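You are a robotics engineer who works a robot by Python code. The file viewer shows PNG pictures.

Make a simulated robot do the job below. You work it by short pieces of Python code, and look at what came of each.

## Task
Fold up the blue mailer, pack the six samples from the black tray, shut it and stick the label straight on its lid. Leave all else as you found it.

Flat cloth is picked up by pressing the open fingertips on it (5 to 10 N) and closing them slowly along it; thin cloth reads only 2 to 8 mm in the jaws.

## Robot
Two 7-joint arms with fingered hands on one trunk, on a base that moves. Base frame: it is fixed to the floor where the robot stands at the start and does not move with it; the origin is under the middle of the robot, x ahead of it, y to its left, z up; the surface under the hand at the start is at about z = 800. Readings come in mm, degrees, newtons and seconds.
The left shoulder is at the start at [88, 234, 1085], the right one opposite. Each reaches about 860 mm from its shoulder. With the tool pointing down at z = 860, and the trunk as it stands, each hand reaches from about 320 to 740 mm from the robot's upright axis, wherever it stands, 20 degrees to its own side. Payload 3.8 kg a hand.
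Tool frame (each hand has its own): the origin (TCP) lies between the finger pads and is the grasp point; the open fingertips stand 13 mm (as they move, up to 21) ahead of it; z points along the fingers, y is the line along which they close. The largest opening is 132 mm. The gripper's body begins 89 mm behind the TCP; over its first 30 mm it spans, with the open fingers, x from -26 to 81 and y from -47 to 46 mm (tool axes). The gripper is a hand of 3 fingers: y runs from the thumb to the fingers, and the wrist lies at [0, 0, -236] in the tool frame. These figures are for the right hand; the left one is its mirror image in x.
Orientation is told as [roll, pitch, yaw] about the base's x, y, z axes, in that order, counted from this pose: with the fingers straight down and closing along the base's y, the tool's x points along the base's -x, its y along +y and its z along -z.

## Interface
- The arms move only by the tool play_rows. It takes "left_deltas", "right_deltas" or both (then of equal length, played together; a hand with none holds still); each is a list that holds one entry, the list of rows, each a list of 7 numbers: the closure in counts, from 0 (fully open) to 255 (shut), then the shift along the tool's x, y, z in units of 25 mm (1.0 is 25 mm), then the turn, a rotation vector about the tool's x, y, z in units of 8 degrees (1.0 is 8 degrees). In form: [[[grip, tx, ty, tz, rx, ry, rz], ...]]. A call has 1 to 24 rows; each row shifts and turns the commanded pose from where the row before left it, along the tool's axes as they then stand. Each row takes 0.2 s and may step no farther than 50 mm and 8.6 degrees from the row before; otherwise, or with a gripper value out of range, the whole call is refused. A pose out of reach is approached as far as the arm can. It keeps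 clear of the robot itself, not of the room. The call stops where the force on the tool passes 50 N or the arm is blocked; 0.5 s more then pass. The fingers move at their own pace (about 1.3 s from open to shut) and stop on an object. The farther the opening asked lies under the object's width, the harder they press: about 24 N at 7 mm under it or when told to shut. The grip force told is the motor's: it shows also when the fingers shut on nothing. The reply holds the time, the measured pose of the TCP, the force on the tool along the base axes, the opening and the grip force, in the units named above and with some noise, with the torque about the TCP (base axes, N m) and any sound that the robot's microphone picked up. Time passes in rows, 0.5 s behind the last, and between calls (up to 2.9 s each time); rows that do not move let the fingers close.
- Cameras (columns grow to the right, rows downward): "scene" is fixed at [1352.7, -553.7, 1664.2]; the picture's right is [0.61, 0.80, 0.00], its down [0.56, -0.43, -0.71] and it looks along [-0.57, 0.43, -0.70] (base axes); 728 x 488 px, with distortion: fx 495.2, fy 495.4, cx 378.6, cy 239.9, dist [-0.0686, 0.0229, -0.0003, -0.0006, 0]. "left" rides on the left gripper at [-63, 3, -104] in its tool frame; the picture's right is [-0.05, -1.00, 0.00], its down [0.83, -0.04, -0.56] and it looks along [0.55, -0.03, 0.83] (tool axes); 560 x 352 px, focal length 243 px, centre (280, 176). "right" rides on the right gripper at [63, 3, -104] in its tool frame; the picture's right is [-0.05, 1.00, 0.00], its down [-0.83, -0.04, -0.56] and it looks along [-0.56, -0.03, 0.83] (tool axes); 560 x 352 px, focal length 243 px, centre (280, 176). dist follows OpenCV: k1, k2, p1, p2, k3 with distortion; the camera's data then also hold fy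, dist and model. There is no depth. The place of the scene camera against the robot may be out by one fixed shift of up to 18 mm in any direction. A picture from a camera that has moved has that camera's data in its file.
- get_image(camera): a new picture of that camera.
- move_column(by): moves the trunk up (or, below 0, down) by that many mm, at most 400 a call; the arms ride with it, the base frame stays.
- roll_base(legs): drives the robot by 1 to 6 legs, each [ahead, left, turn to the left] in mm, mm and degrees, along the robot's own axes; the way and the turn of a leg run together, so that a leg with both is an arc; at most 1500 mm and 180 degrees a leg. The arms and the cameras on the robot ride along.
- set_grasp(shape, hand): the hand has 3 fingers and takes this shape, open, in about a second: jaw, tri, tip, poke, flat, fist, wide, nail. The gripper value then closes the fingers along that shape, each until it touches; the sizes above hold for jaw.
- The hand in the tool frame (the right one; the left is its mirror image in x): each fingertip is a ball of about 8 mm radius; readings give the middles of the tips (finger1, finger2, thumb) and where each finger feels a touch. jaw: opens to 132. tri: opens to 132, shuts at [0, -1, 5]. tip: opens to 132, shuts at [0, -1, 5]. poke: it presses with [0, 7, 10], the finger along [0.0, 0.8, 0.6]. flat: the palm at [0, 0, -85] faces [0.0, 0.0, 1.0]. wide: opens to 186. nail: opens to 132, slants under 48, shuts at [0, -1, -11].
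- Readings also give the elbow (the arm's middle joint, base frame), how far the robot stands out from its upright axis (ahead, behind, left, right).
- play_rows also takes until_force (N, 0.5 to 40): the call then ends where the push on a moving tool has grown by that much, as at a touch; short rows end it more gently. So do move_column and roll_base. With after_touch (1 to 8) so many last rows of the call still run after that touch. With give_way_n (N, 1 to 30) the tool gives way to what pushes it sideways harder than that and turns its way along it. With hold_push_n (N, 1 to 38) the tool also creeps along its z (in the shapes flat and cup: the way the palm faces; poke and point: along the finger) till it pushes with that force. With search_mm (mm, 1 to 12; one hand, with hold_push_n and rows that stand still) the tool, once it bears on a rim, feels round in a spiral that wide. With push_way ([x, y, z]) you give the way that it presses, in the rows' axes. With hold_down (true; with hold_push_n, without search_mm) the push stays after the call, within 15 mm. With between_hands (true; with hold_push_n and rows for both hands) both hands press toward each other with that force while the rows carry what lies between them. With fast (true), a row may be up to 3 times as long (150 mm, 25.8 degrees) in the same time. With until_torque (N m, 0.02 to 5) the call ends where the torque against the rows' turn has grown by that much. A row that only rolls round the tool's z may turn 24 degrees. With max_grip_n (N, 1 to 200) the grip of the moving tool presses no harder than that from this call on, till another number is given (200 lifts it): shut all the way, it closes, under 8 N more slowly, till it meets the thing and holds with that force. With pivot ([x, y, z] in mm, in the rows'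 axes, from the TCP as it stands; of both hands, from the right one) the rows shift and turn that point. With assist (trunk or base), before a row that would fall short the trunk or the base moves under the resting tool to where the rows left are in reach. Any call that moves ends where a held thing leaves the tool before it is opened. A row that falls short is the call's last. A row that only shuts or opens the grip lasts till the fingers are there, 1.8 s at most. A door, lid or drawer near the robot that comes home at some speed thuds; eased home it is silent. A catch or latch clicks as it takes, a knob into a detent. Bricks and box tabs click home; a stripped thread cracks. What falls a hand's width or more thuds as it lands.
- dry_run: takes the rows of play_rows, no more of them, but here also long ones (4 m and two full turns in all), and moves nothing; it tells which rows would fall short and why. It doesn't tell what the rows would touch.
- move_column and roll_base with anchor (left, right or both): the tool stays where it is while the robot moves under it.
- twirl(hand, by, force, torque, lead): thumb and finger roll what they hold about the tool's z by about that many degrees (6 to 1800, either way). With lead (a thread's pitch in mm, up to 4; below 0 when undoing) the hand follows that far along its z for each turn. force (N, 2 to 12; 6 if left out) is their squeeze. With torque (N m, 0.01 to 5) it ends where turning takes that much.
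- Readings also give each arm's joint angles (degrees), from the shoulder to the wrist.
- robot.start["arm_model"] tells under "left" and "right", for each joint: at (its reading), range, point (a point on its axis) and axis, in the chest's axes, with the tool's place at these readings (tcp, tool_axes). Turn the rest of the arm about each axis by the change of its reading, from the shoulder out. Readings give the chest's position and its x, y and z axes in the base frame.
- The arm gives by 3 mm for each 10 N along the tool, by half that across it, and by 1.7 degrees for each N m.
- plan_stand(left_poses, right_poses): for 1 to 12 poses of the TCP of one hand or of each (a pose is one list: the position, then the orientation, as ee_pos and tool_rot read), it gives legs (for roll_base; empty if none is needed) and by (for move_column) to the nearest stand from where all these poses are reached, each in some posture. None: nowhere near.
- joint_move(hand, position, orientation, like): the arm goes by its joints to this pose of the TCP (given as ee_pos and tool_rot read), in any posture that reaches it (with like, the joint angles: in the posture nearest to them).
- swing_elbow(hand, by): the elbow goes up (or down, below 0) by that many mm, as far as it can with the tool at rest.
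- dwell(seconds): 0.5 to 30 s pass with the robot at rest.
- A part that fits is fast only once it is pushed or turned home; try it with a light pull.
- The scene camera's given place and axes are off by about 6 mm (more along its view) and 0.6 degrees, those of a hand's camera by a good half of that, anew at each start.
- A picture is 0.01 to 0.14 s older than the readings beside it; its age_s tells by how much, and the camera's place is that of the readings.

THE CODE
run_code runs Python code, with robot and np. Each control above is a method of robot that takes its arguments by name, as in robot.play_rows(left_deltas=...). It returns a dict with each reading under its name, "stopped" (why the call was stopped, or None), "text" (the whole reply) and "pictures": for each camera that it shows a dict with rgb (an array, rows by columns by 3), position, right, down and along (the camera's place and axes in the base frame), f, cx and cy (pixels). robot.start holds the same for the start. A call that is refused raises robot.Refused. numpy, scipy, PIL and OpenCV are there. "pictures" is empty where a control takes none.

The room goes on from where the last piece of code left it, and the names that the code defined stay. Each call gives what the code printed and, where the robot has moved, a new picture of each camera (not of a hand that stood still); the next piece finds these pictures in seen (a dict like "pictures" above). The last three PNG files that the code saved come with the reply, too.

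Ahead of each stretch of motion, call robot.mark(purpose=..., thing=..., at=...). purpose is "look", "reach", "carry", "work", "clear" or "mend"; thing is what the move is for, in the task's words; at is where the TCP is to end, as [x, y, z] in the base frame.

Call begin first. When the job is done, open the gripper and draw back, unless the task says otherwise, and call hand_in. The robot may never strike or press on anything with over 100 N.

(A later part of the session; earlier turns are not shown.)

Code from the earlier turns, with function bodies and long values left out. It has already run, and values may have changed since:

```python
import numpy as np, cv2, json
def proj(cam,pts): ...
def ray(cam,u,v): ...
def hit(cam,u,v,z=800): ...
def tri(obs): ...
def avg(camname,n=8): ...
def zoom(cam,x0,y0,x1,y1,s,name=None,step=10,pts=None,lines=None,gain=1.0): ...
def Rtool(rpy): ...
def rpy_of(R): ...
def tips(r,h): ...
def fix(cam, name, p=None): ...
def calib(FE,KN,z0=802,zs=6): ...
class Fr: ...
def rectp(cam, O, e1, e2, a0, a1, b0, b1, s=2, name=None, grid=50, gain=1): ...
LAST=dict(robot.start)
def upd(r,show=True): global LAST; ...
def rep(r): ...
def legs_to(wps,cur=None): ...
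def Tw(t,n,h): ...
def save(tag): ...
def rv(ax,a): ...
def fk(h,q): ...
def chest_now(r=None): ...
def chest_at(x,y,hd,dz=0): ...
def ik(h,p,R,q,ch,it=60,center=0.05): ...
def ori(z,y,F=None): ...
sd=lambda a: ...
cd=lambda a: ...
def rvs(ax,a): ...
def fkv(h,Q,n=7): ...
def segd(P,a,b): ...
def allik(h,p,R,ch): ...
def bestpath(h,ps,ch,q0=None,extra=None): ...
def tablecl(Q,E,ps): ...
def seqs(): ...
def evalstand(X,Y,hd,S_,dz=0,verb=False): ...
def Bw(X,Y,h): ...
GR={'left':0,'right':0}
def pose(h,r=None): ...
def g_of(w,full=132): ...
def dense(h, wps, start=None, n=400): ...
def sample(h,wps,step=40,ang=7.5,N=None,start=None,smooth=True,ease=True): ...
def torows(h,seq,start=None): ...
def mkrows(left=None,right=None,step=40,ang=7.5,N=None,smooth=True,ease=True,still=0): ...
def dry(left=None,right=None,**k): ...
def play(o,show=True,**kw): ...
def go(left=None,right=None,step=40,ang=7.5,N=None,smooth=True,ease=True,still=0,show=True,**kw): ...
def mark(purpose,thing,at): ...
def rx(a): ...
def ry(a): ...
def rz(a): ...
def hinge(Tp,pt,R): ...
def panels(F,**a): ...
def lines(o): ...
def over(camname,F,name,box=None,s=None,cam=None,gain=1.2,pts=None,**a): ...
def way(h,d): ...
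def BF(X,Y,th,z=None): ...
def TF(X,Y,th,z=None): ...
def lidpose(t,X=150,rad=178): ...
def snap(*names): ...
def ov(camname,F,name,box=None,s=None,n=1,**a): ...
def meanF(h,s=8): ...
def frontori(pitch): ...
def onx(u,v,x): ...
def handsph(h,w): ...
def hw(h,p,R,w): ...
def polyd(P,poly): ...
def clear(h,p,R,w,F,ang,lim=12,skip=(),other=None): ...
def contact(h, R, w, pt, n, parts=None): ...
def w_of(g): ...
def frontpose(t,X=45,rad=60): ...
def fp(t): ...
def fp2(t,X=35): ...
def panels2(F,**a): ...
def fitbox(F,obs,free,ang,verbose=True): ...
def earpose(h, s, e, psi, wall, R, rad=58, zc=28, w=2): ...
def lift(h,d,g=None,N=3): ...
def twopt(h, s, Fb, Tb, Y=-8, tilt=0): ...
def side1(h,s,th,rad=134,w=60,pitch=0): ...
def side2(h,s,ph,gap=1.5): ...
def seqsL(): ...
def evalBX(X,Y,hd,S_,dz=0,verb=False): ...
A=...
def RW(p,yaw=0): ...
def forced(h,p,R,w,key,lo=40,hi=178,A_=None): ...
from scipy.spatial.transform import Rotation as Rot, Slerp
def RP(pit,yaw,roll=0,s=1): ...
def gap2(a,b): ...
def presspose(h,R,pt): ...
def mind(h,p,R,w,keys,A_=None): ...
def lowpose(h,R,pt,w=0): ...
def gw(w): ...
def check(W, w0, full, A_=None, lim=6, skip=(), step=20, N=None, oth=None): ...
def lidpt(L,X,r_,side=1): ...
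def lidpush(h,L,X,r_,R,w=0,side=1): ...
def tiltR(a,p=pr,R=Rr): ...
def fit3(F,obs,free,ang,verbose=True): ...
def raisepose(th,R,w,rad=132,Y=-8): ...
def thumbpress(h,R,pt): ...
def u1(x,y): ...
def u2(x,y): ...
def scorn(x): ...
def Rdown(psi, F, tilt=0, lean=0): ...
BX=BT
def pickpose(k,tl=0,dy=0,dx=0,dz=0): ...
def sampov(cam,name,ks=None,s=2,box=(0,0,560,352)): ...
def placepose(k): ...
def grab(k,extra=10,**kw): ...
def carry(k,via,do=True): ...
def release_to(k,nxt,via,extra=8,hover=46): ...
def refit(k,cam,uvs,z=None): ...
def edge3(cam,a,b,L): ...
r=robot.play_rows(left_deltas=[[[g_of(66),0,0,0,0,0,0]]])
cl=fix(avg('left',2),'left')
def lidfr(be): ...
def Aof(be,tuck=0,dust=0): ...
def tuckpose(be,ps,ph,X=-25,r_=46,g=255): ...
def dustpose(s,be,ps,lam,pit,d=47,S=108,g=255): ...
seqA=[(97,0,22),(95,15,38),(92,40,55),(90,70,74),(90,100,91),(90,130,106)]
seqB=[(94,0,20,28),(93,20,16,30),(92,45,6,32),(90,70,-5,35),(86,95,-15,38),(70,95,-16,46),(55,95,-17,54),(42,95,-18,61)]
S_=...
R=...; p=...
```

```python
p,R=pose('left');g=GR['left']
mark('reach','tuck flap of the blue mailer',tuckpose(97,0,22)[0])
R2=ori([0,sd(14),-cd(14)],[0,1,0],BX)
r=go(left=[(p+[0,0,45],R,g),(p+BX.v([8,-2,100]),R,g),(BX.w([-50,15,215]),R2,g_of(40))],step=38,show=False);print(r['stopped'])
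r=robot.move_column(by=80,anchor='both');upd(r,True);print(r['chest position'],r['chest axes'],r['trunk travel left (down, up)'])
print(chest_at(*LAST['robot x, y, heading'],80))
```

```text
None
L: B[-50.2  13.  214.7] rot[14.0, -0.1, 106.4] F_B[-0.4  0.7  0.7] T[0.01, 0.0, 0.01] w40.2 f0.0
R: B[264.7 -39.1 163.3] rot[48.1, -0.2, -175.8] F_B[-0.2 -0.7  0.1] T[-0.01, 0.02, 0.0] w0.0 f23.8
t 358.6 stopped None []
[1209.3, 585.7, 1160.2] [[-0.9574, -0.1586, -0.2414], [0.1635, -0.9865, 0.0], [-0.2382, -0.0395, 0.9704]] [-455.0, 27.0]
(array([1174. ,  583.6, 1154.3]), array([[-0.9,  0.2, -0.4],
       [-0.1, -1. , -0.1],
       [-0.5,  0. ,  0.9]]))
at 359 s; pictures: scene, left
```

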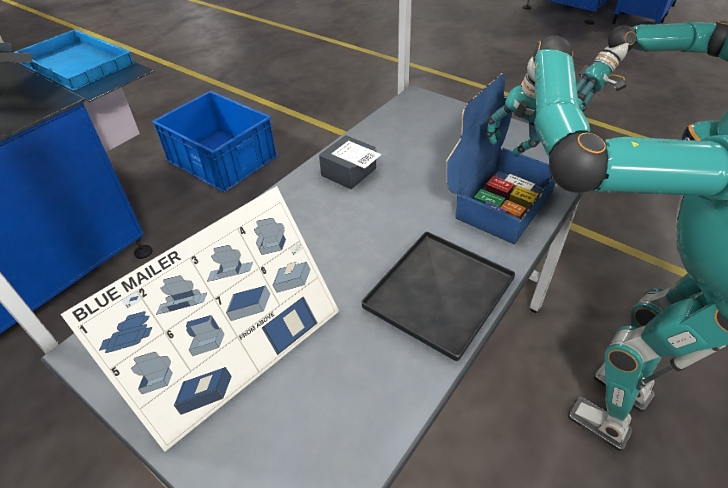

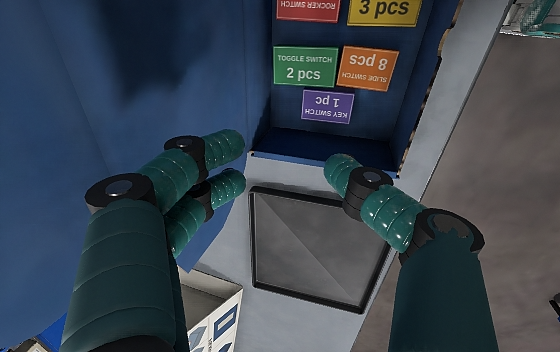

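```python
def chest_at(x,y,hd,dz=0):
    Rz=Rot.from_euler('z',hd,degrees=True).as_matrix()
    return np.array([x,y,0])+Rz@np.array([6.6,0,1160.2+dz]),Rz@Rot.from_euler('y',14,degrees=True).as_matrix()
for X,Y,hd in[(0,-480,90),(0,-510,90),(0,-540,90),(0,-570,90)]: evalBX(X,Y,hd,S_,0)
sc=fix(avg('scene',6),'scene');over('scene',BX,'o1.png',(430,60,580,255),5.5,cam=sc,**A)
cl=fix(avg('left',3),'left');over('left',BX,'o2.png',None,2,cam=cl,**A)
cr=fix(avg('right',3),'right');over('right',BX,'o3.png',None,2,cam=cr,**A)
```

```text
(0, -480, 90, 0) TA [-230. -495.] {'A': 10, 'BL': 4, 'BR': 4}
(0, -510, 90, 0) TA [-230. -525.] {'A': 17, 'BL': 9, 'BR': 9}
(0, -540, 90, 0) TA [-230. -555.] {'A': 22, 'BL': 14, 'BR': 14}
(0, -570, 90, 0) TA [-230. -585.] {'A': 23, 'BL': 19, 'BR': 19}
at 359 s; pictures: o1.png, o2.png, o3.png
```

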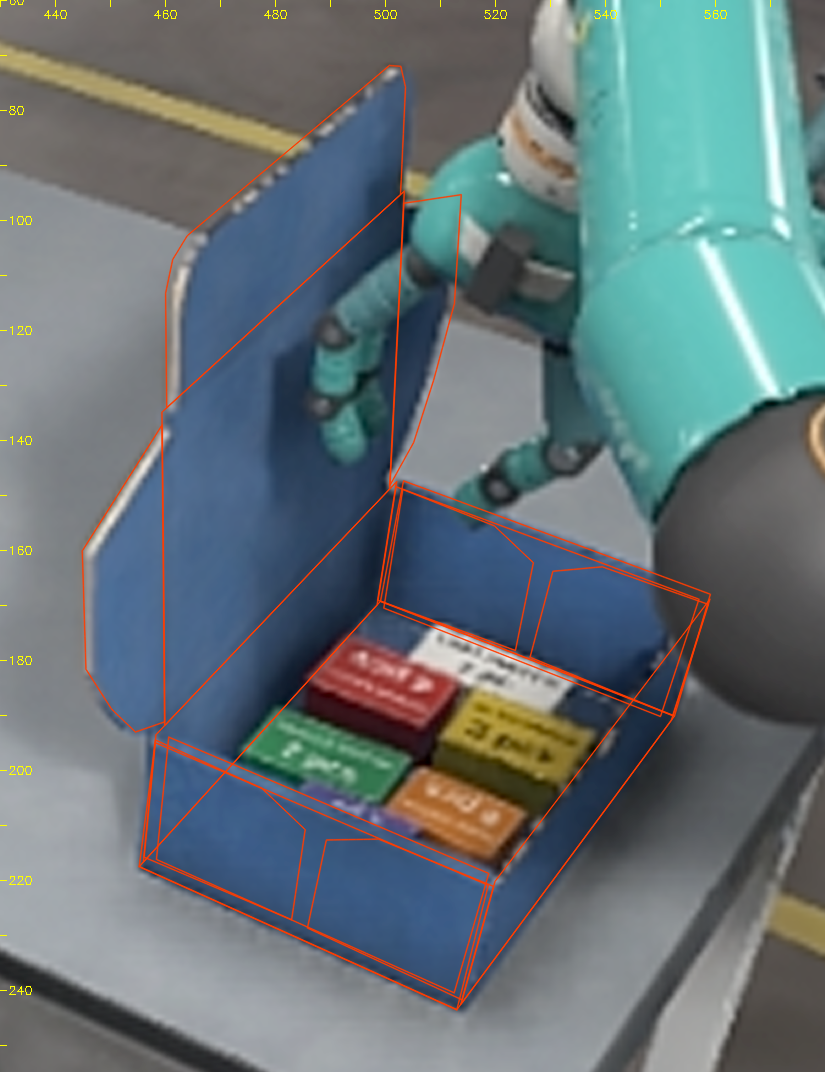

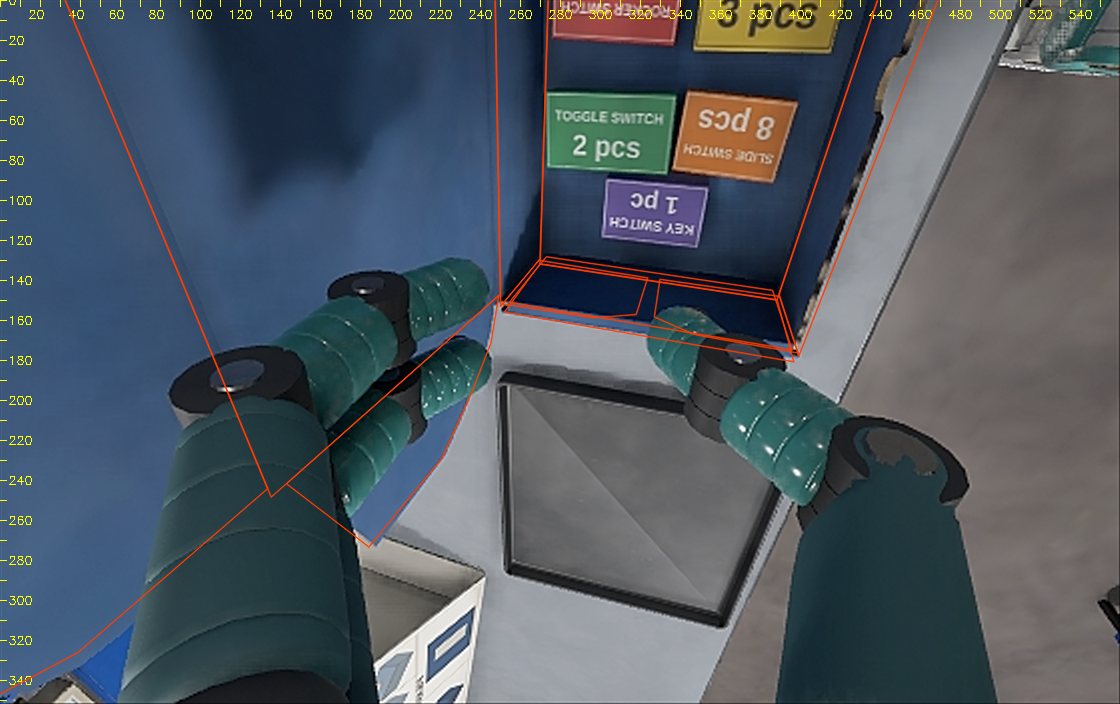

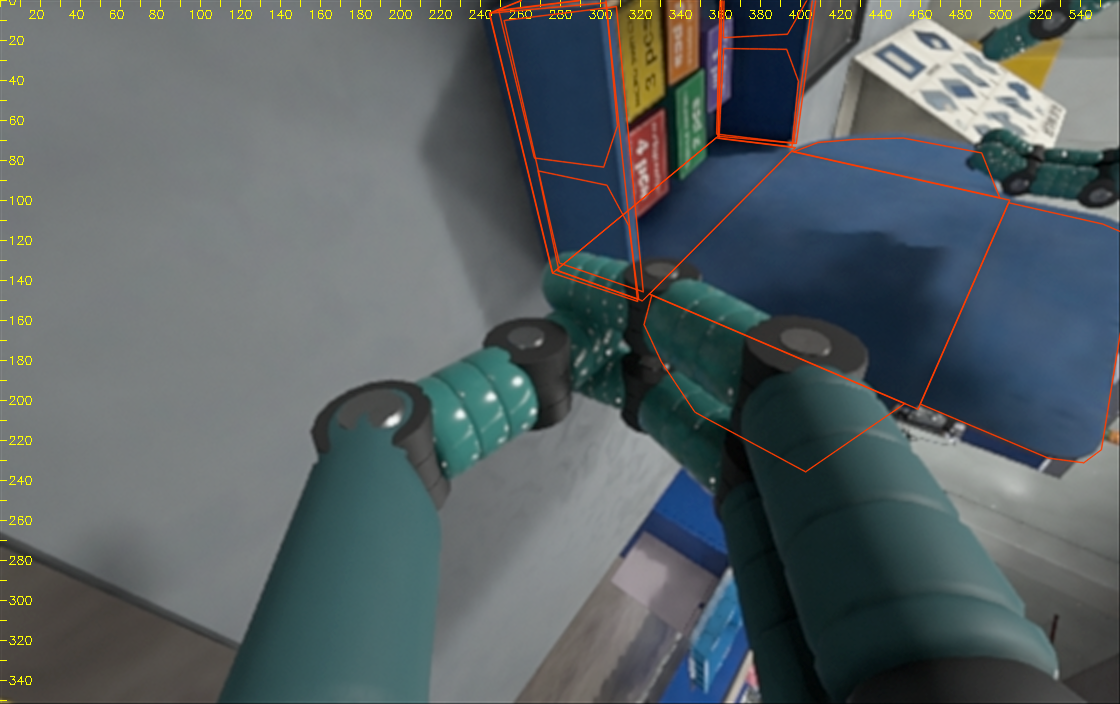

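```python
q=BX.w([0,-545,0]);legs=legs_to([(q[0],q[1],BX.th+90)]);print(legs)
r=robot.roll_base(legs=legs,anchor='both');upd(r,True);print(r['robot x, y, heading'],BX.l(np.r_[r['robot x, y, heading'][:2],0]),r['left_joint angles'],r['right_joint angles'])
A['lid']=-4.8
ov('left',BX,'o2.png',None,2,**A)
be0=180-A['back']-A['lid']
pA,RA,_=tuckpose(be0,0,22)
LW=[(BX.w([-42,28,285]),ori([0,sd(18),-cd(18)],[0,1,0],BX),g_of(40)),(BX.w([-32,62,328]),RA,g_of(40)),(BX.w([-26,98,326]),RA,g_of(40)),(pA+BX.v([0,0,18]),RA,g_of(38)),(pA,RA,g_of(30))]
dry(left=LW);check({'left':LW},{'left':40},{'left':132},step=20,lim=10)
print(robot.dry_run(left_deltas=[torows('left',sample('left',LW+[tuckpose(*q) for q in seqA[1:]],N=24))])['text'])
```

```text
[[-38.74987859941243, 148.64375383421262, 6.7999999999999545]]
L: B[-49.3  12.8 215.3] rot[14.1, 0.1, 106.6] F_B[-0.3 -0.  -0.3] T[-0.02, 0.01, 0.02] w40.2 f0.0
R: B[265.6 -38.6 164.4] rot[48.4, -0.1, -175.8] F_B[-0.1 -0.3  0.1] T[0.01, 0.03, -0.01] w0.0 f24.0
t 362.4 stopped None []
[1284.3, 451.2, -163.7] [  -2.6 -542.1 -801.3] [100.2, 39.6, -63.0, 86.7, 78.7, -94.9, 67.2] [54.8, 81.5, -41.6, 93.0, 129.9, -61.9, -66.8]
7 rows: every row is in reach
left fingertips at the last pose, as now bent (base frame): [[640.0, 251.0, 1086.0], [647.0, 228.0, 1086.0], [696.0, 255.0, 1072.0]]
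0 [([-49.0, 13.0, 225.0], 40)] [] 
1 [([-47.0, 16.0, 244.0], 40)] [] 
2 [([-45.0, 20.0, 263.0], 40)] [] 
3 [([-43.0, 26.0, 280.0], 40)] [] 
4 [([-40.0, 33.0, 298.0], 40)] [] 
5 [([-36.0, 45.0, 317.0], 40)] [] 
6 [([-33.0, 59.0, 328.0], 40)] [] 
7 [([-29.0, 78.0, 328.0], 40)] [] 
8 [([-26.0, 97.0, 326.0], 40)] [] 
9 [([-25.0, 103.0, 312.0], 39)] [] 
10 [([-25.0, 104.0, 291.0], 34)] [] 
11 [([-25.0, 104.0, 283.0], 30)] [] 
every row is in reach
left fingertips at the last pose, as now bent (base frame): [[729.0, 277.0, 1032.0], [735.0, 254.0, 1032.0], [718.0, 261.0, 977.0]]
at 362 s; pictures: scene, o2.png
```

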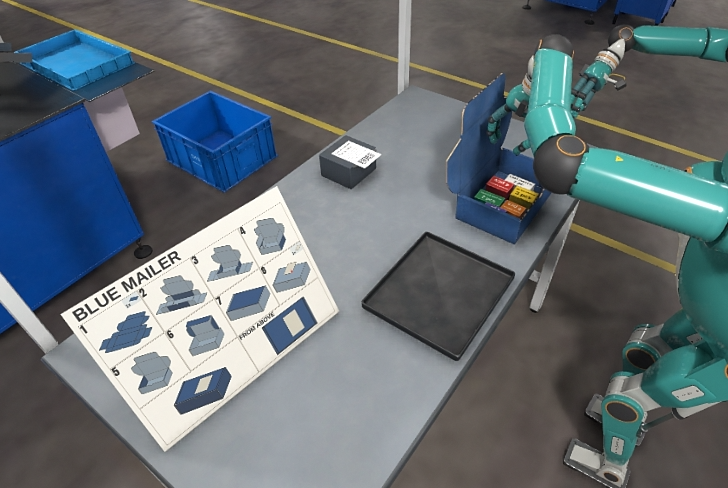

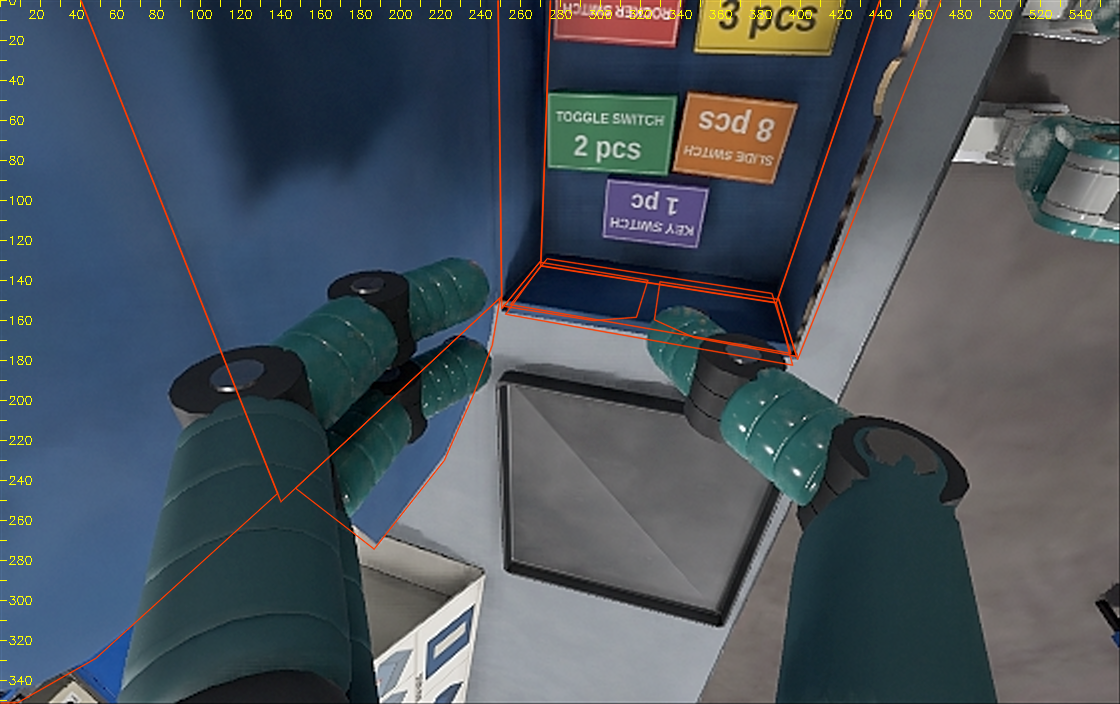

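```python
mark('reach','tuck flap of the blue mailer',pA)
r=go(left=LW,step=26,show=False);assert not r['stopped']
r=robot.play_rows(left_deltas=[[[255,0,0,0,0,0,0]]],max_grip_n=20);GR['left']=255;upd(r,True)
mark('work','tuck flap of the blue mailer',tuckpose(*seqA[-1])[0])
r=go(left=[tuckpose(*q) for q in [(95,15,38),(92,40,55),(90,70,74)]],step=10,ang=6)
ov('scene',BX,'o1.png',(430,60,580,255),5.5,**Aof(90,70))
ov('right',BX,'o3.png',None,2,**Aof(90,70))
```

```text
L: B[-26.2 104.  282.8] rot[15.7, -0.1, 106.5] F_B[ 0.7 -0.4  0. ] T[0.02, -0.06, -0.02] w0.5 f20.2
R: B[265.4 -39.6 162.5] rot[48.4, -0.1, -175.8] F_B[ 0.8 -0.1 -0.2] T[-0.04, 0.02, 0.01] w0.0 f24.0
t 366.5 stopped None ['left_mean force: [0.05, -0.04, 0.34]', 'left_touch: [[-12.1, 2.4, 3.3], [11.0, 1.9, 3.2], [0.1, -1.9, 6.1]]', 'right_mean force: [0.06, -0.16, -0.15]', "left joints allow a turn about the tool's z of: [210.0, -130.0]"]
L: B[-24.   34.6 256.4] rot[74.6, -0.2, 106.1] F_B[-0.9 -1.4  9.7] T[-0.02, 0.04, 0.0] w0.4 f19.8
R: B[265.2 -40.5 164.1] rot[48.4, -0.1, -175.8] F_B[ 0.9 -0.5  0.5] T[0.01, -0.01, -0.01] w0.0 f23.9
t 369.4 stopped None ['left_touch: [[-11.8, 5.0, 3.8], [11.1, 5.0, 3.8], [0.1, 1.8, 3.2]]', "left joints allow a turn about the tool's z of: [340.0, -150.0]"]
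at 369 s; pictures: scene, left, o1.png, o3.png
```

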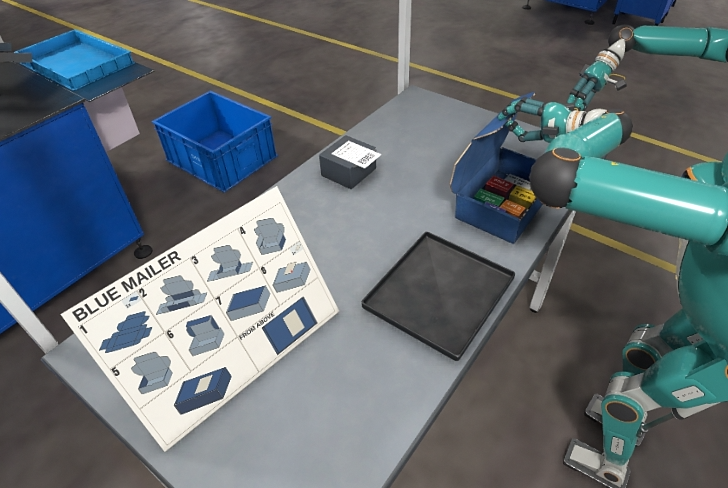

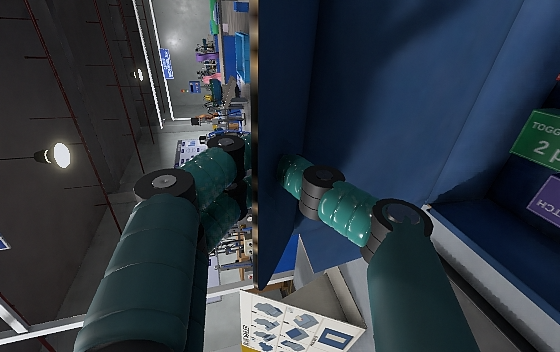

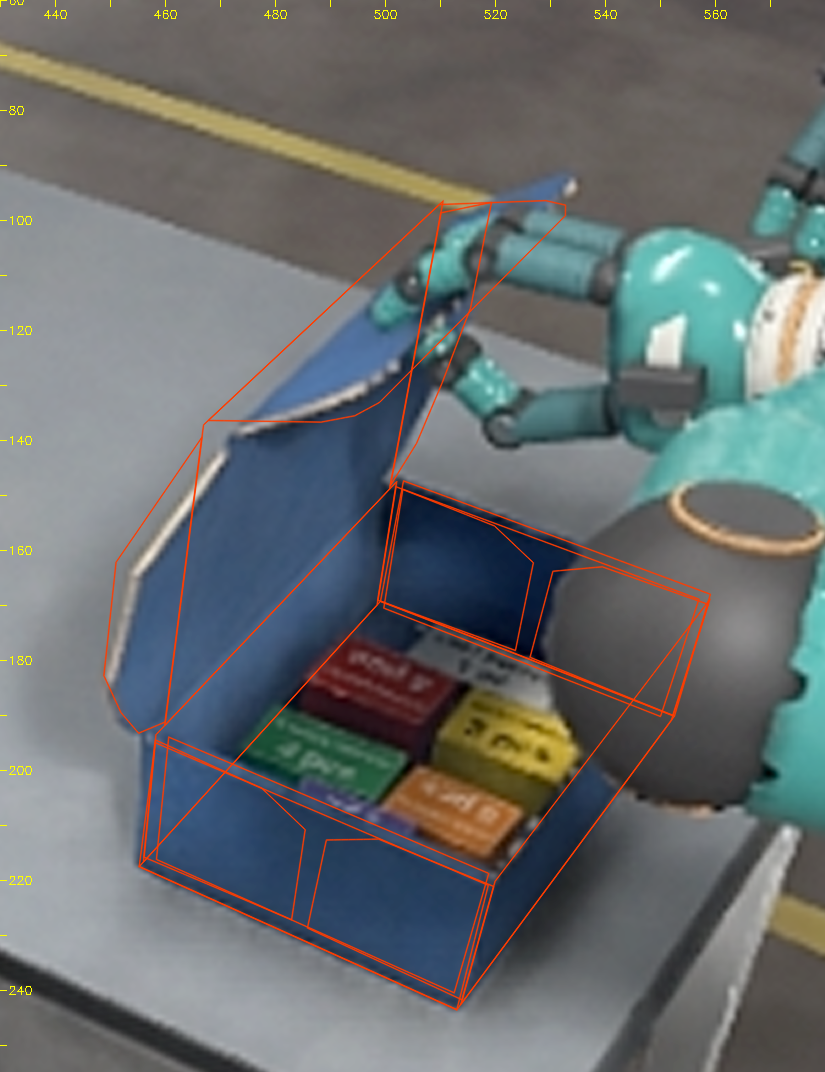

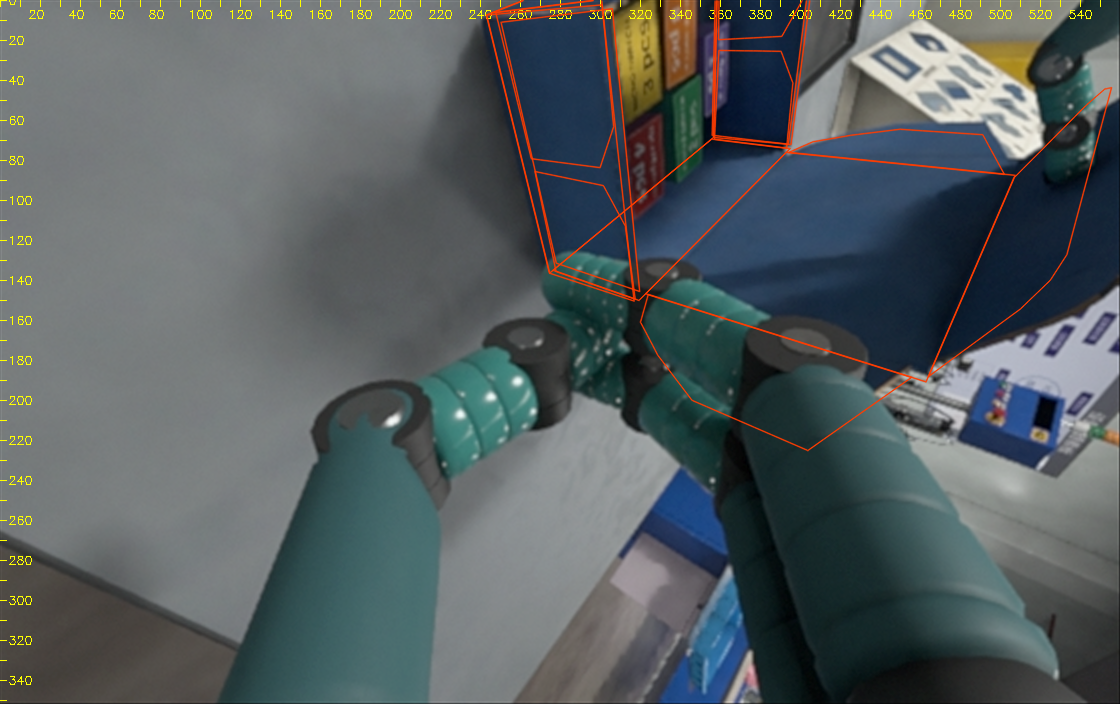

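```python
sc=fix(avg('scene',4),'scene');cl=fix(avg('left',3),'left')
obs=[(sc,'dustL',4,454,164.5),(sc,'dustL',3,450,183.5),(sc,'tuck',0,471.5,139.3),(sc,'tuck',3,503.5,126),(sc,'tuck',4,534,93.5),(cl,'tuck',0,298,230)]
G,A2=fitbox(BX,obs,['lid','tuck'],Aof(85,46))
be=180-A['back']-A2['lid'];H,u,n=lidfr(be);T_=BX.l(tips(LAST,'left'));c=(T_[:2].mean(0)+T_[2])/2-H-159*u
print(be,T_,np.hypot(c@u,c@n),np.degrees(np.arctan2(c@n,c@u)))
```

```text
{'lid': 5.1, 'tuck': 50.6} res [ 0.2 -1.1  0.6  0.   0.2 -1.6 -3.3  0.9  0.6 -0.5 -3.2  1.8]
86.38030506144642 [[-11.5  42.8 264.6]
 [-35.9  43.3 264.8]
 [-23.8  34.8 251.5]] 42.17364691595221 50.14280250640717
at 369 s; pictures: none, as the robot has not moved
```

```python
def tk(be,ps,ph,dz=-3.5):
    p,R,g=tuckpose(be,ps,ph,X=-24,r_=42);return p+[0,0,dz],R,g
r=go(left=[tk(88,75,85),tk(89,96,96),tk(90,116,106)],step=9,ang=6)
be=90;H,u,n=lidfr(be);T_=BX.l(tips(LAST,'left'));c=(T_[:2].mean(0)+T_[2])/2-H-159*u
print(T_,np.hypot(c@u,c@n),np.degrees(np.arctan2(c@n,c@u)))
ov('scene',BX,'o1.png',(430,60,580,255),5.5,**Aof(90,116))
ov('left',BX,'o3.png',None,2,**Aof(90,116))
```

```text
L: B[-23.2  39.4 208.8] rot[105.9, 0.2, 106.1] F_B[-1.8 -1.4  7.6] T[-0.09, 0.12, 0.01] w0.0 f20.5
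R: B[265.9 -39.7 164.5] rot[48.4, -0.1, -175.8] F_B[-0.5 -0.9  0.2] T[0.03, -0.01, -0.02] w0.0 f24.3
t 371.2 stopped None ['left_touch: [[-10.5, 2.6, 6.0], [12.6, 3.1, 7.0], [0.2, -2.2, 2.3]]', "left joints allow a turn about the tool's z of: [340.0, -90.0]"]
[[-11.1  41.8 218.1]
 [-35.3  42.  218.3]
 [-22.9  44.9 202.2]] 45.95187444404306 120.46857408987252
at 371 s; pictures: scene, left, o1.png, o3.png
```

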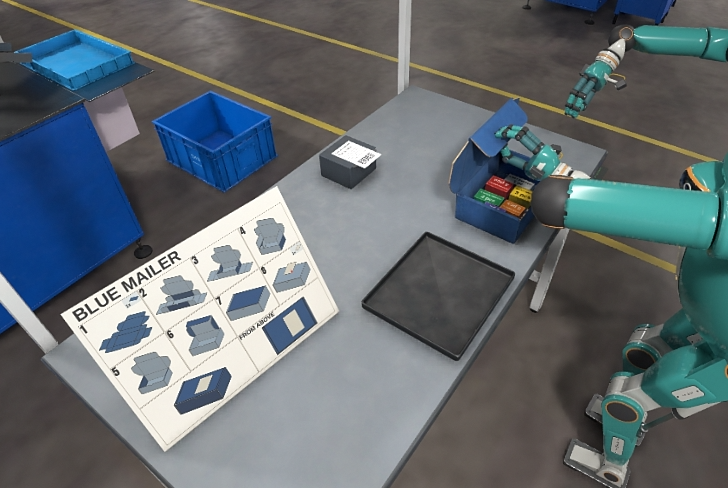

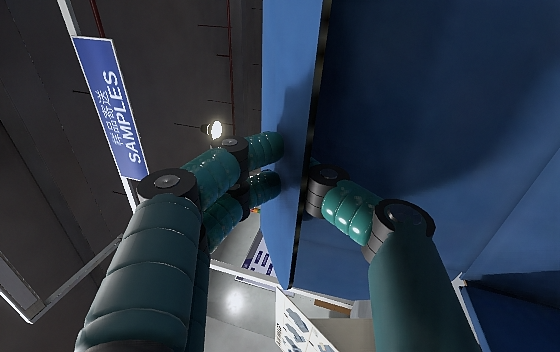

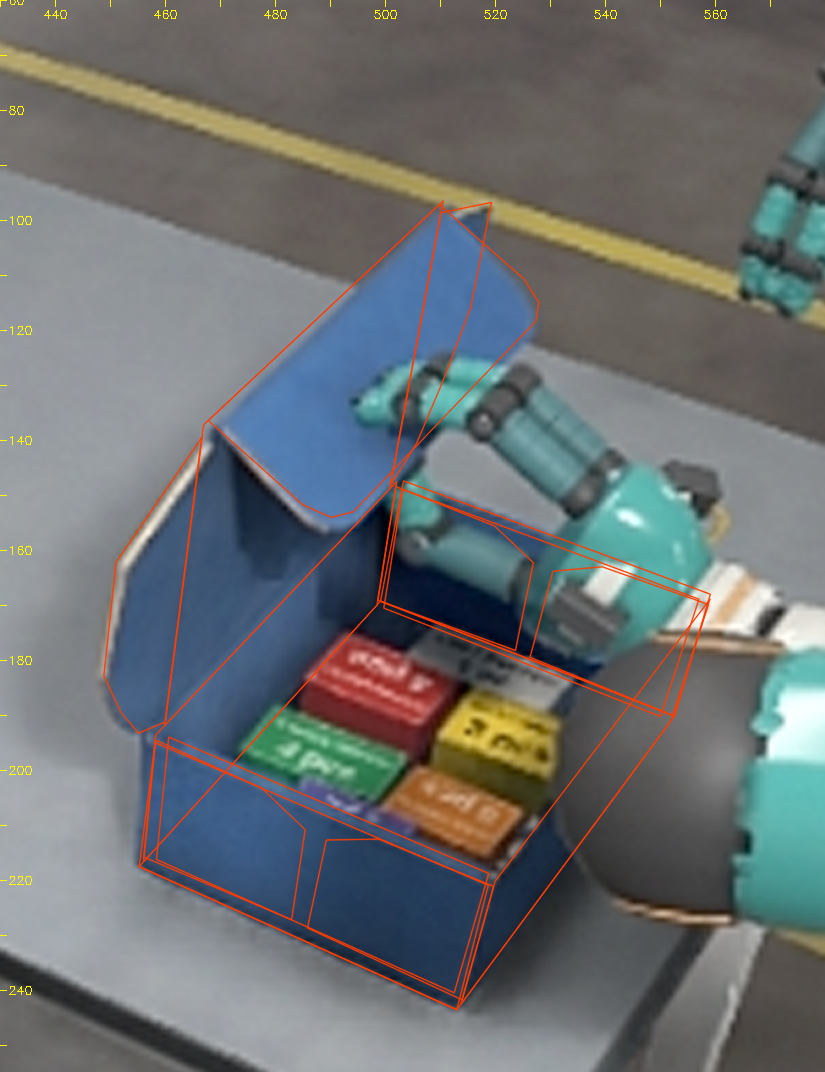

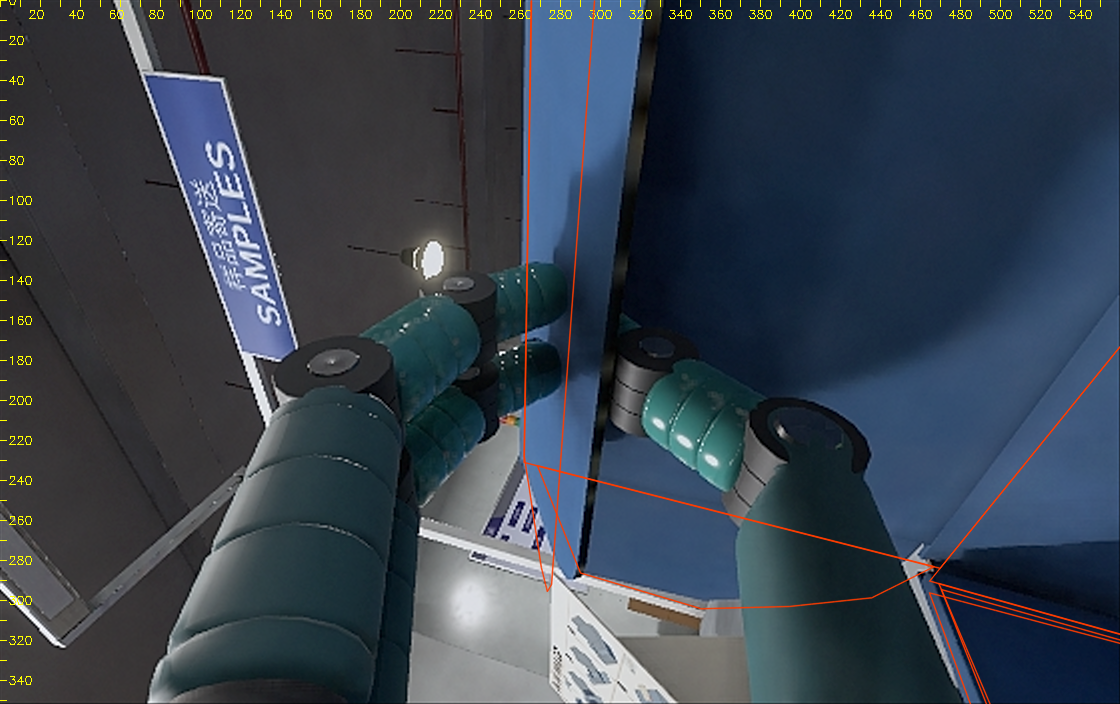

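```python
def tk2(be,ps,ph,dz):
    p,R,g=tuckpose(be,ps,ph,X=-24,r_=44);return p+[0,0,dz],R,g
mark('clear','tuck flap of the blue mailer',tk2(92,70,84,5)[0]+BX.v([0,-55,8]))
r=go(left=[tk2(91,95,96,3),tk2(92,70,84,5)],step=14,show=False);print(r['stopped'],r['left_contact_force'])
r=robot.play_rows(left_deltas=[[[g_of(36),0,0,0,0,0,0]]]);GR['left']=g=g_of(36);upd(r,False)
p,R=pose('left')
def pre(s,be,back=50):
    q,Rq,_=dustpose(s,be,0,20,28);return q-back*Rq[:,2],Rq,g
pL,RL,_=pre(-1,94);sl=Slerp([0,1],Rot.from_matrix([R,RL]))
LW=[(p-30*R[:,2],R,g),(p-60*R[:,2]+BX.v([-15,0,0]),sl(.08).as_matrix(),g),(BX.w([-140,-18,250]),sl(.55).as_matrix(),g),(BX.w([-212,40,222]),sl(.92).as_matrix(),g),(pL,RL,g)]
pR_,RR_,_=pre(1,94);p2,R2=pose('right');sl2=Slerp([0,1],Rot.from_matrix([R2,RR_]))
RW_=[(BX.w([240,30,195]),sl2(.7).as_matrix(),g),(pR_,RR_,g)]
dry(left=LW,right=RW_);check({'left':LW,'right':RW_},{'left':36,'right':0},{'left':132,'right':132},Aof(93,67),lim=10,step=32)
```

```text
None [0.7, 0.0, 0.8]
15 rows: every row is in reach
left fingertips at the last pose, as now bent (base frame): [[723.0, 74.0, 1017.0], [731.0, 65.0, 996.0], [770.0, 100.0, 1011.0]]
right fingertips at the last pose, as now bent (base frame): [[631.0, 469.0, 1019.0], [633.0, 481.0, 998.0], [630.0, 478.0, 1010.0]]
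0 [([-24.0, 32.0, 251.0], 36), ([265.0, -38.0, 165.0], 2)] [('l', ['tuck:f10:7'])] 
1 [([-28.0, 2.0, 256.0], 36), ([265.0, -33.0, 168.0], 5)] [] 
2 [([-43.0, -14.0, 258.0], 36), ([264.0, -28.0, 171.0], 8)] [] 
3 [([-58.0, -17.0, 257.0], 36), ([262.0, -22.0, 174.0], 12)] [] 
4 [([-73.0, -18.0, 257.0], 36), ([260.0, -16.0, 177.0], 15)] [] 
5 [([-90.0, -19.0, 255.0], 36), ([257.0, -9.0, 180.0], 19)] [] 
6 [([-106.0, -19.0, 254.0], 36), ([254.0, -2.0, 183.0], 22)] [] 
7 [([-123.0, -19.0, 252.0], 36), ([251.0, 6.0, 186.0], 26)] [] 
8 [([-138.0, -18.0, 250.0], 36), ([248.0, 14.0, 189.0], 29)] [] 
9 [([-155.0, -15.0, 247.0], 36), ([244.0, 22.0, 192.0], 33)] [] 
10 [([-175.0, -6.0, 243.0], 36), ([240.0, 30.0, 195.0], 36)] [] 
11 [([-193.0, 6.0, 237.0], 36), ([235.0, 39.0, 198.0], 36)] [] 
12 [([-206.0, 21.0, 230.0], 36), ([228.0, 49.0, 201.0], 36)] [] 
13 [([-212.0, 38.0, 223.0], 36), ([219.0, 60.0, 204.0], 36)] [] 
14 [([-209.0, 62.0, 214.0], 36), ([210.0, 71.0, 208.0], 36)] [] 
15 [([-206.0, 76.0, 209.0], 36), ([206.0, 76.0, 209.0], 36)] []
at 374 s; pictures: scene, left
```

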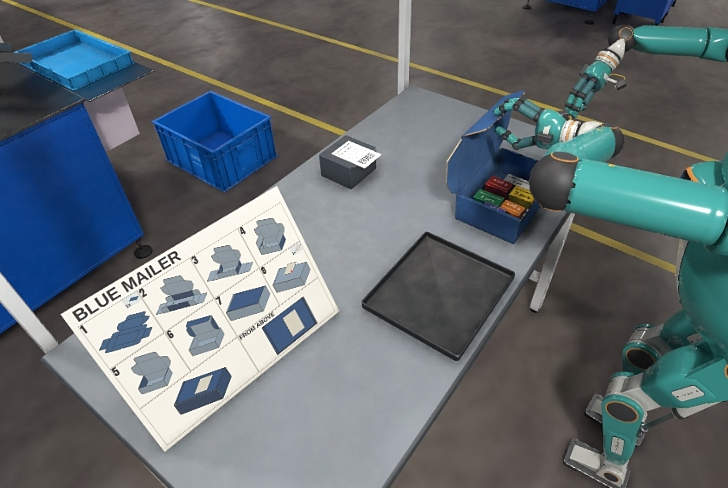

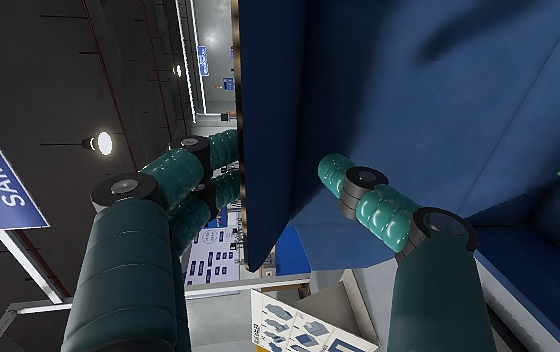

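```python
mark('reach','dust flaps of the blue mailer',dustpose(-1,94,0,20,28)[0])
r=go(left=LW,right=RW_,step=32)
ov('scene',BX,'o1.png',(430,60,580,255),5.5,**Aof(93,60))
ov('left',BX,'o2.png',None,2,**Aof(93,60))
ov('right',BX,'o3.png',None,2,**Aof(93,60))
```

```text
L: B[-206.2   75.4  210.7] rot[-8.1, -60.4, 133.4] F_B[ 0.9 -0.1  0. ] T[-0.01, -0.01, 0.0] w35.7 f0.0
R: B[206.5  76.8 208.8] rot[-8.1, 60.2, 79.2] F_B[-0.3 -0.  -0.8] T[0.01, -0.02, -0.02] w36.9 f0.0
t 377.8 stopped None ["left joints allow a turn about the tool's z of: [210.0, -160.0]", "right joints allow a turn about the tool's z of: [160.0, -210.0]"]
at 378 s; pictures: scene, right, left, o1.png, o2.png, o3.png
```

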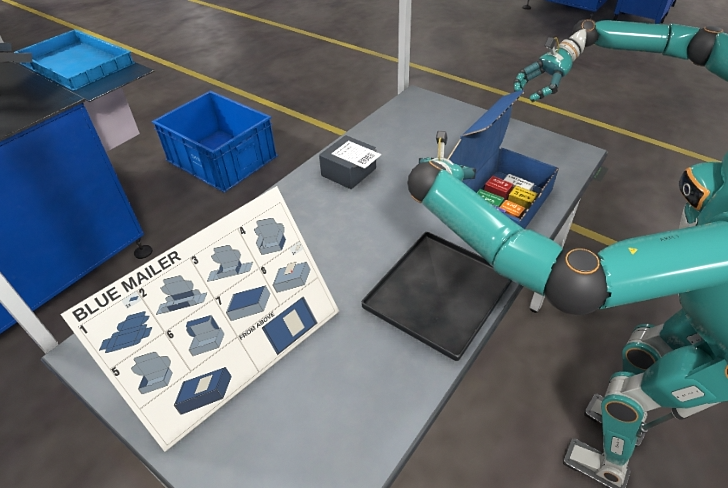

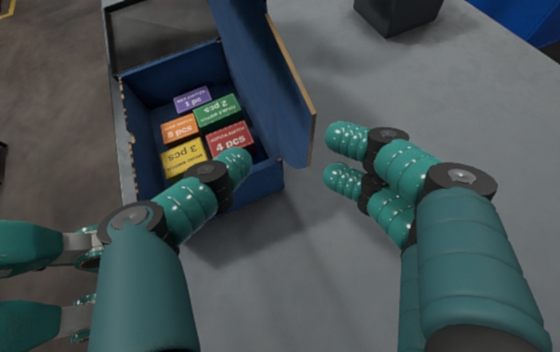

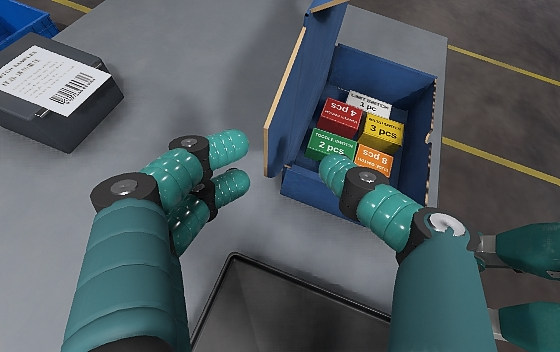

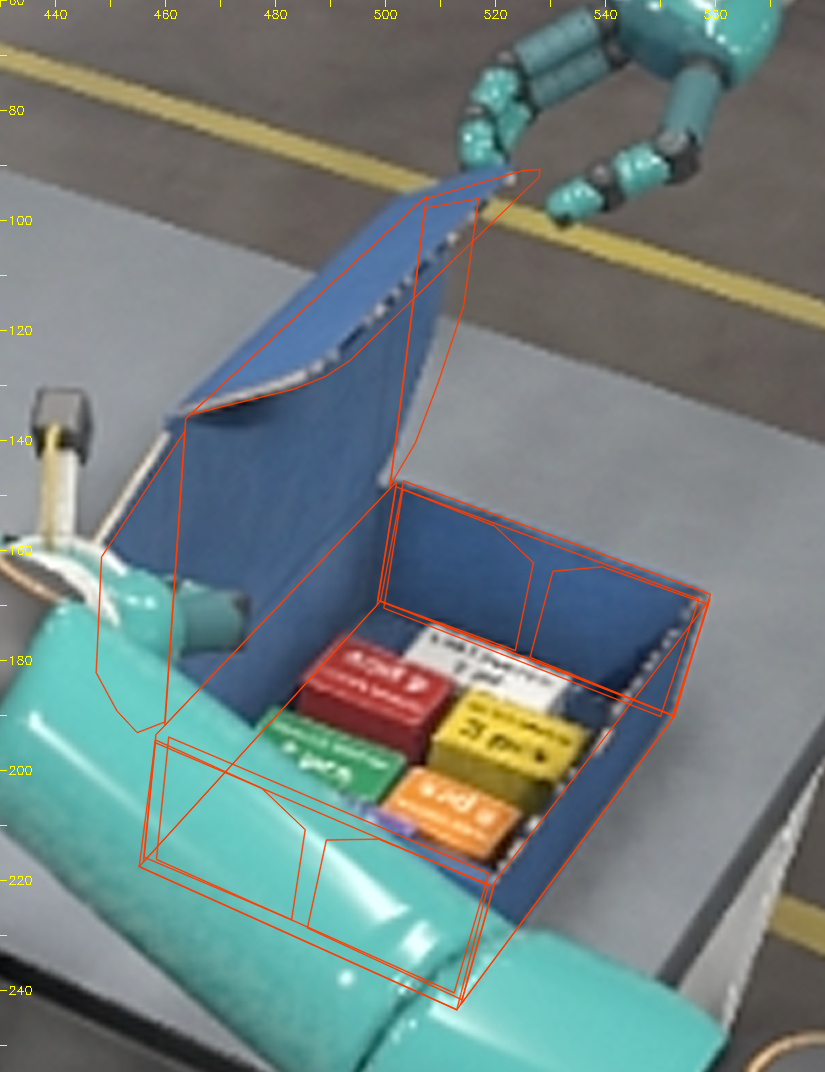

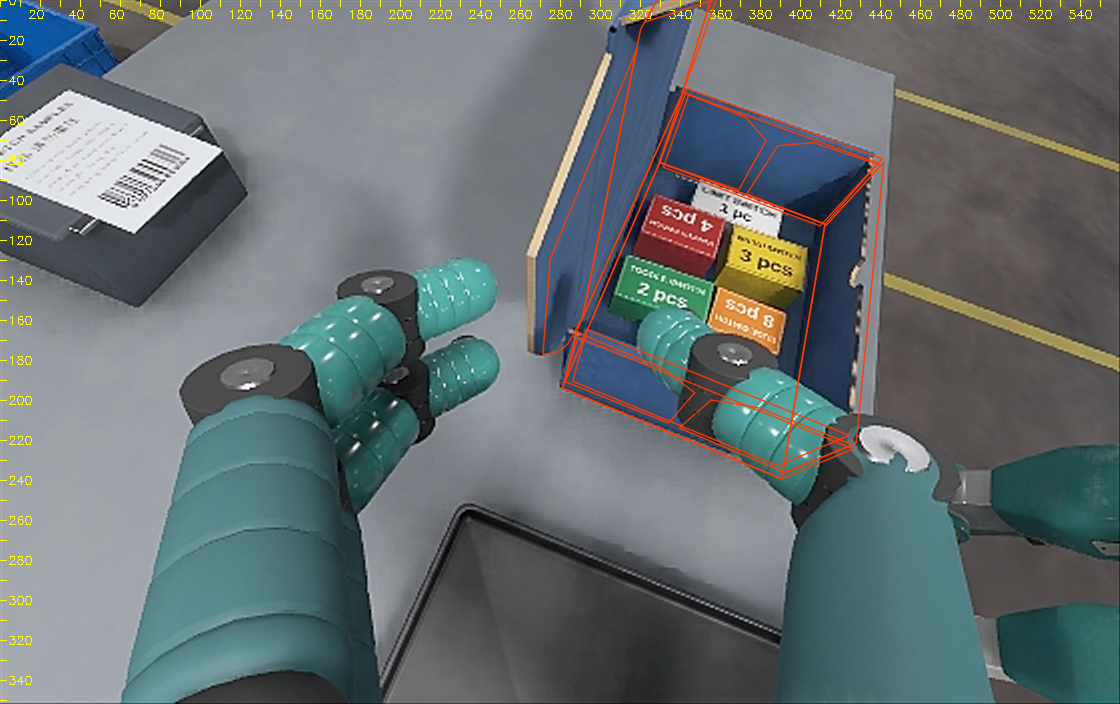

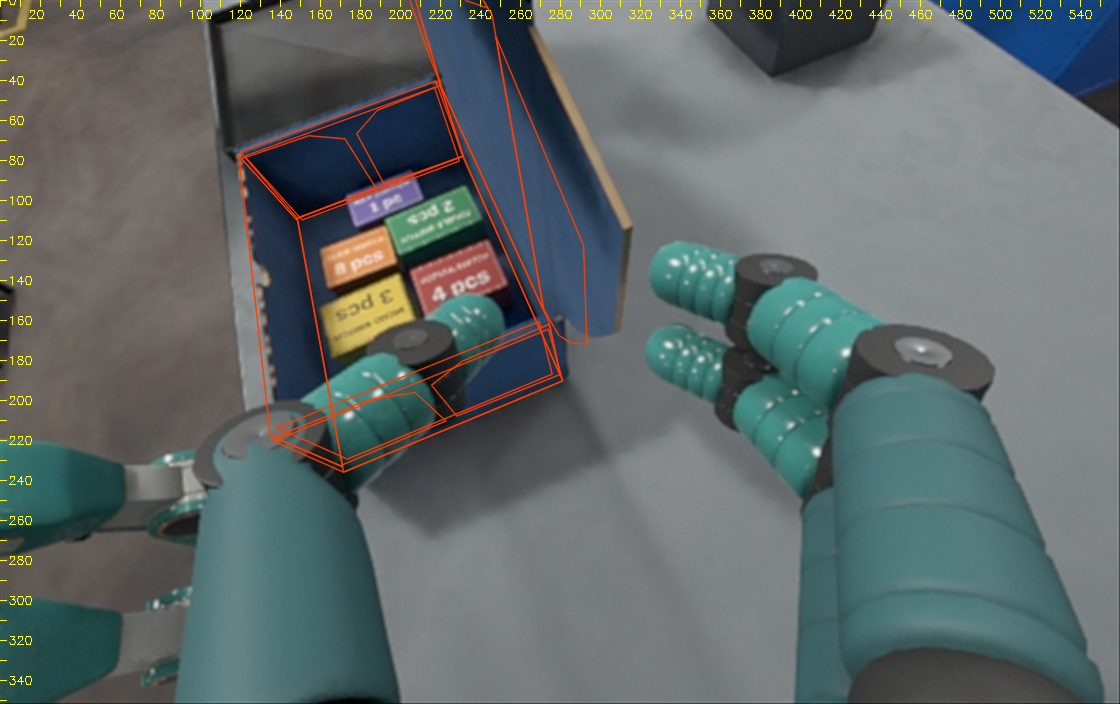

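```python
sc=fix(avg('scene',4),'scene');cl=fix(avg('left',4),'left');cr=fix(avg('right',4),'right');CLlab=cl
obs=[(cl,'dustL',4,266.5,128),(cl,'dustL',3,266,175),(cl,'dustL',5,304,28),(cr,'dustR',4,313,113),(cr,'dustR',3,308.5,165),(cl,'base',3,281,194),(cl,'outR',1,439,79),(cr,'outL',1,119,76.5),(cr,'base',2,283,191),(sc,'tuck',0,460.5,136),(sc,'tuck',3,489,126),(sc,'outR',1,558.5,169)]
G,A2=fitbox(BX,obs,['X','Y','th','lid','tuck'],Aof(96,60))
BX=G;B=BX;be0=180-A['back']-A2['lid'];print(be0)
def both(q,**k): return dustpose(-1,*q,**k),dustpose(1,*q,**k)
a,b=both((be0,0,20,28),d=46,g=g_of(30))
r=go(left=[a],right=[b],step=16,show=False);assert not r['stopped']
r=robot.play_rows(left_deltas=[[[255,0,0,0,0,0,0]]],right_deltas=[[[255,0,0,0,0,0,0]]],max_grip_n=18);GR.update(left=255,right=255);upd(r,True)
def dstate(be):
    H,u,n=lidfr(be)
    for h,s in(('left',-1),('right',1)):
        T_=BX.l(tips(LAST,h));c=(T_[:2].mean(0)+T_[2])/2-H-[s*114,0,0];print(h,'S',round(c@u,1),'d',round(np.hypot(c[0],c@n),1),'psi',round(np.degrees(np.arctan2(c@n,s*c[0])),1))
dstate(be0)
mark('work','dust flaps of the blue mailer',dustpose(-1,86,95,-15,38)[0])
Q=[(95,20,18,30),(93,45,8,32),(91,70,-3,35),(88,95,-13,38)];LW=[];RW_=[]
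for q,d,inw in zip(Q,(45,44,44,44),(2,3.5,4,4)):
    a,b=both(q,d=d);LW.append((a[0]+BX.v([inw,0,0]),)+a[1:]);RW_.append((b[0]-BX.v([inw,0,0]),)+b[1:])
r=go(left=LW,right=RW_,step=9,ang=5.5);dstate(88)
ov('scene',BX,'o1.png',(430,60,580,255),5.5,**Aof(88,62,95))
ov('left',BX,'o2.png',None,2,**Aof(88,62,95))
ov('right',BX,'o3.png',None,2,**Aof(88,62,95))
```

```text
{'X': 0.3, 'Y': 1.1, 'th': 1.1, 'lid': -5.4, 'tuck': 66.5} res [-1.2 -0.1  0.8  1.2 -0.6 -2.5 -0.6  0.1 -2.6  0.5  0.4  0.6 -0.1 -1.5  0.1  0.2 -0.  -2.  -0.1 -1.7  0.9 -0.3 -0.5 -2.3]
96.88140924965052
L: B[-163.5   92.7  182.6] rot[-12.8, -58.9, 138.4] F_B[2. 1. 0.] T[-0.01, 0.03, -0.06] w0.2 f18.0
R: B[163.9  94.6 183.9] rot[-12.1, 59.3, 77.0] F_B[-1.5 -0.1 -1.1] T[0.01, 0.02, 0.01] w1.2 f17.9
t 382.0 stopped None ['left_mean force: [-0.22, 0.11, 0.14]', 'left_touch: [[-11.1, 1.1, 3.4], [11.4, 4.8, 3.8], [-1.8, -1.1, 4.5]]', 'right_mean force: [0.15, -0.47, -0.04]', 'right_touch: [[10.8, 1.3, 2.9], [-13.0, 5.1, 2.4], [0.9, -1.7, 4.3]]', "left joints allow a turn about the tool's z of: [210.0, -160.0]", "right joints allow a turn about the tool's z of: [160.0, -200.0]"]
left S 107.0 d 46.6 psi 2.1
right S 107.8 d 46.8 psi -0.3
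L: B[-109.7   33.8  186.4] rot[-0.2, -54.6, -169.5] F_B[-5.   1.   1.4] T[0.03, 0.15, 0.22] w0.0 f18.0
R: B[109.6  30.5 186.4] rot[-0.1, 54.4, 25.0] F_B[5.4 0.8 1.2] T[-0.11, 0.1, -0.19] w0.9 f18.4
t 385.5 stopped None ['left_touch: [[-11.8, 3.2, 6.1], [10.5, 1.7, 5.2], [1.2, -1.3, 3.8]]', 'right_touch: [[13.2, 5.4, 5.5], [-11.3, 1.2, 5.6], [-1.2, 0.3, 2.0]]', "left joints allow a turn about the tool's z of: [360.0, -80.0]", "right joints allow a turn about the tool's z of: [90.0, -360.0]"]
left S 111.0 d 42.2 psi 95.4
right S 111.5 d 45.7 psi 94.1
at 386 s; pictures: scene, right, left, o1.png, o2.png, o3.png
```

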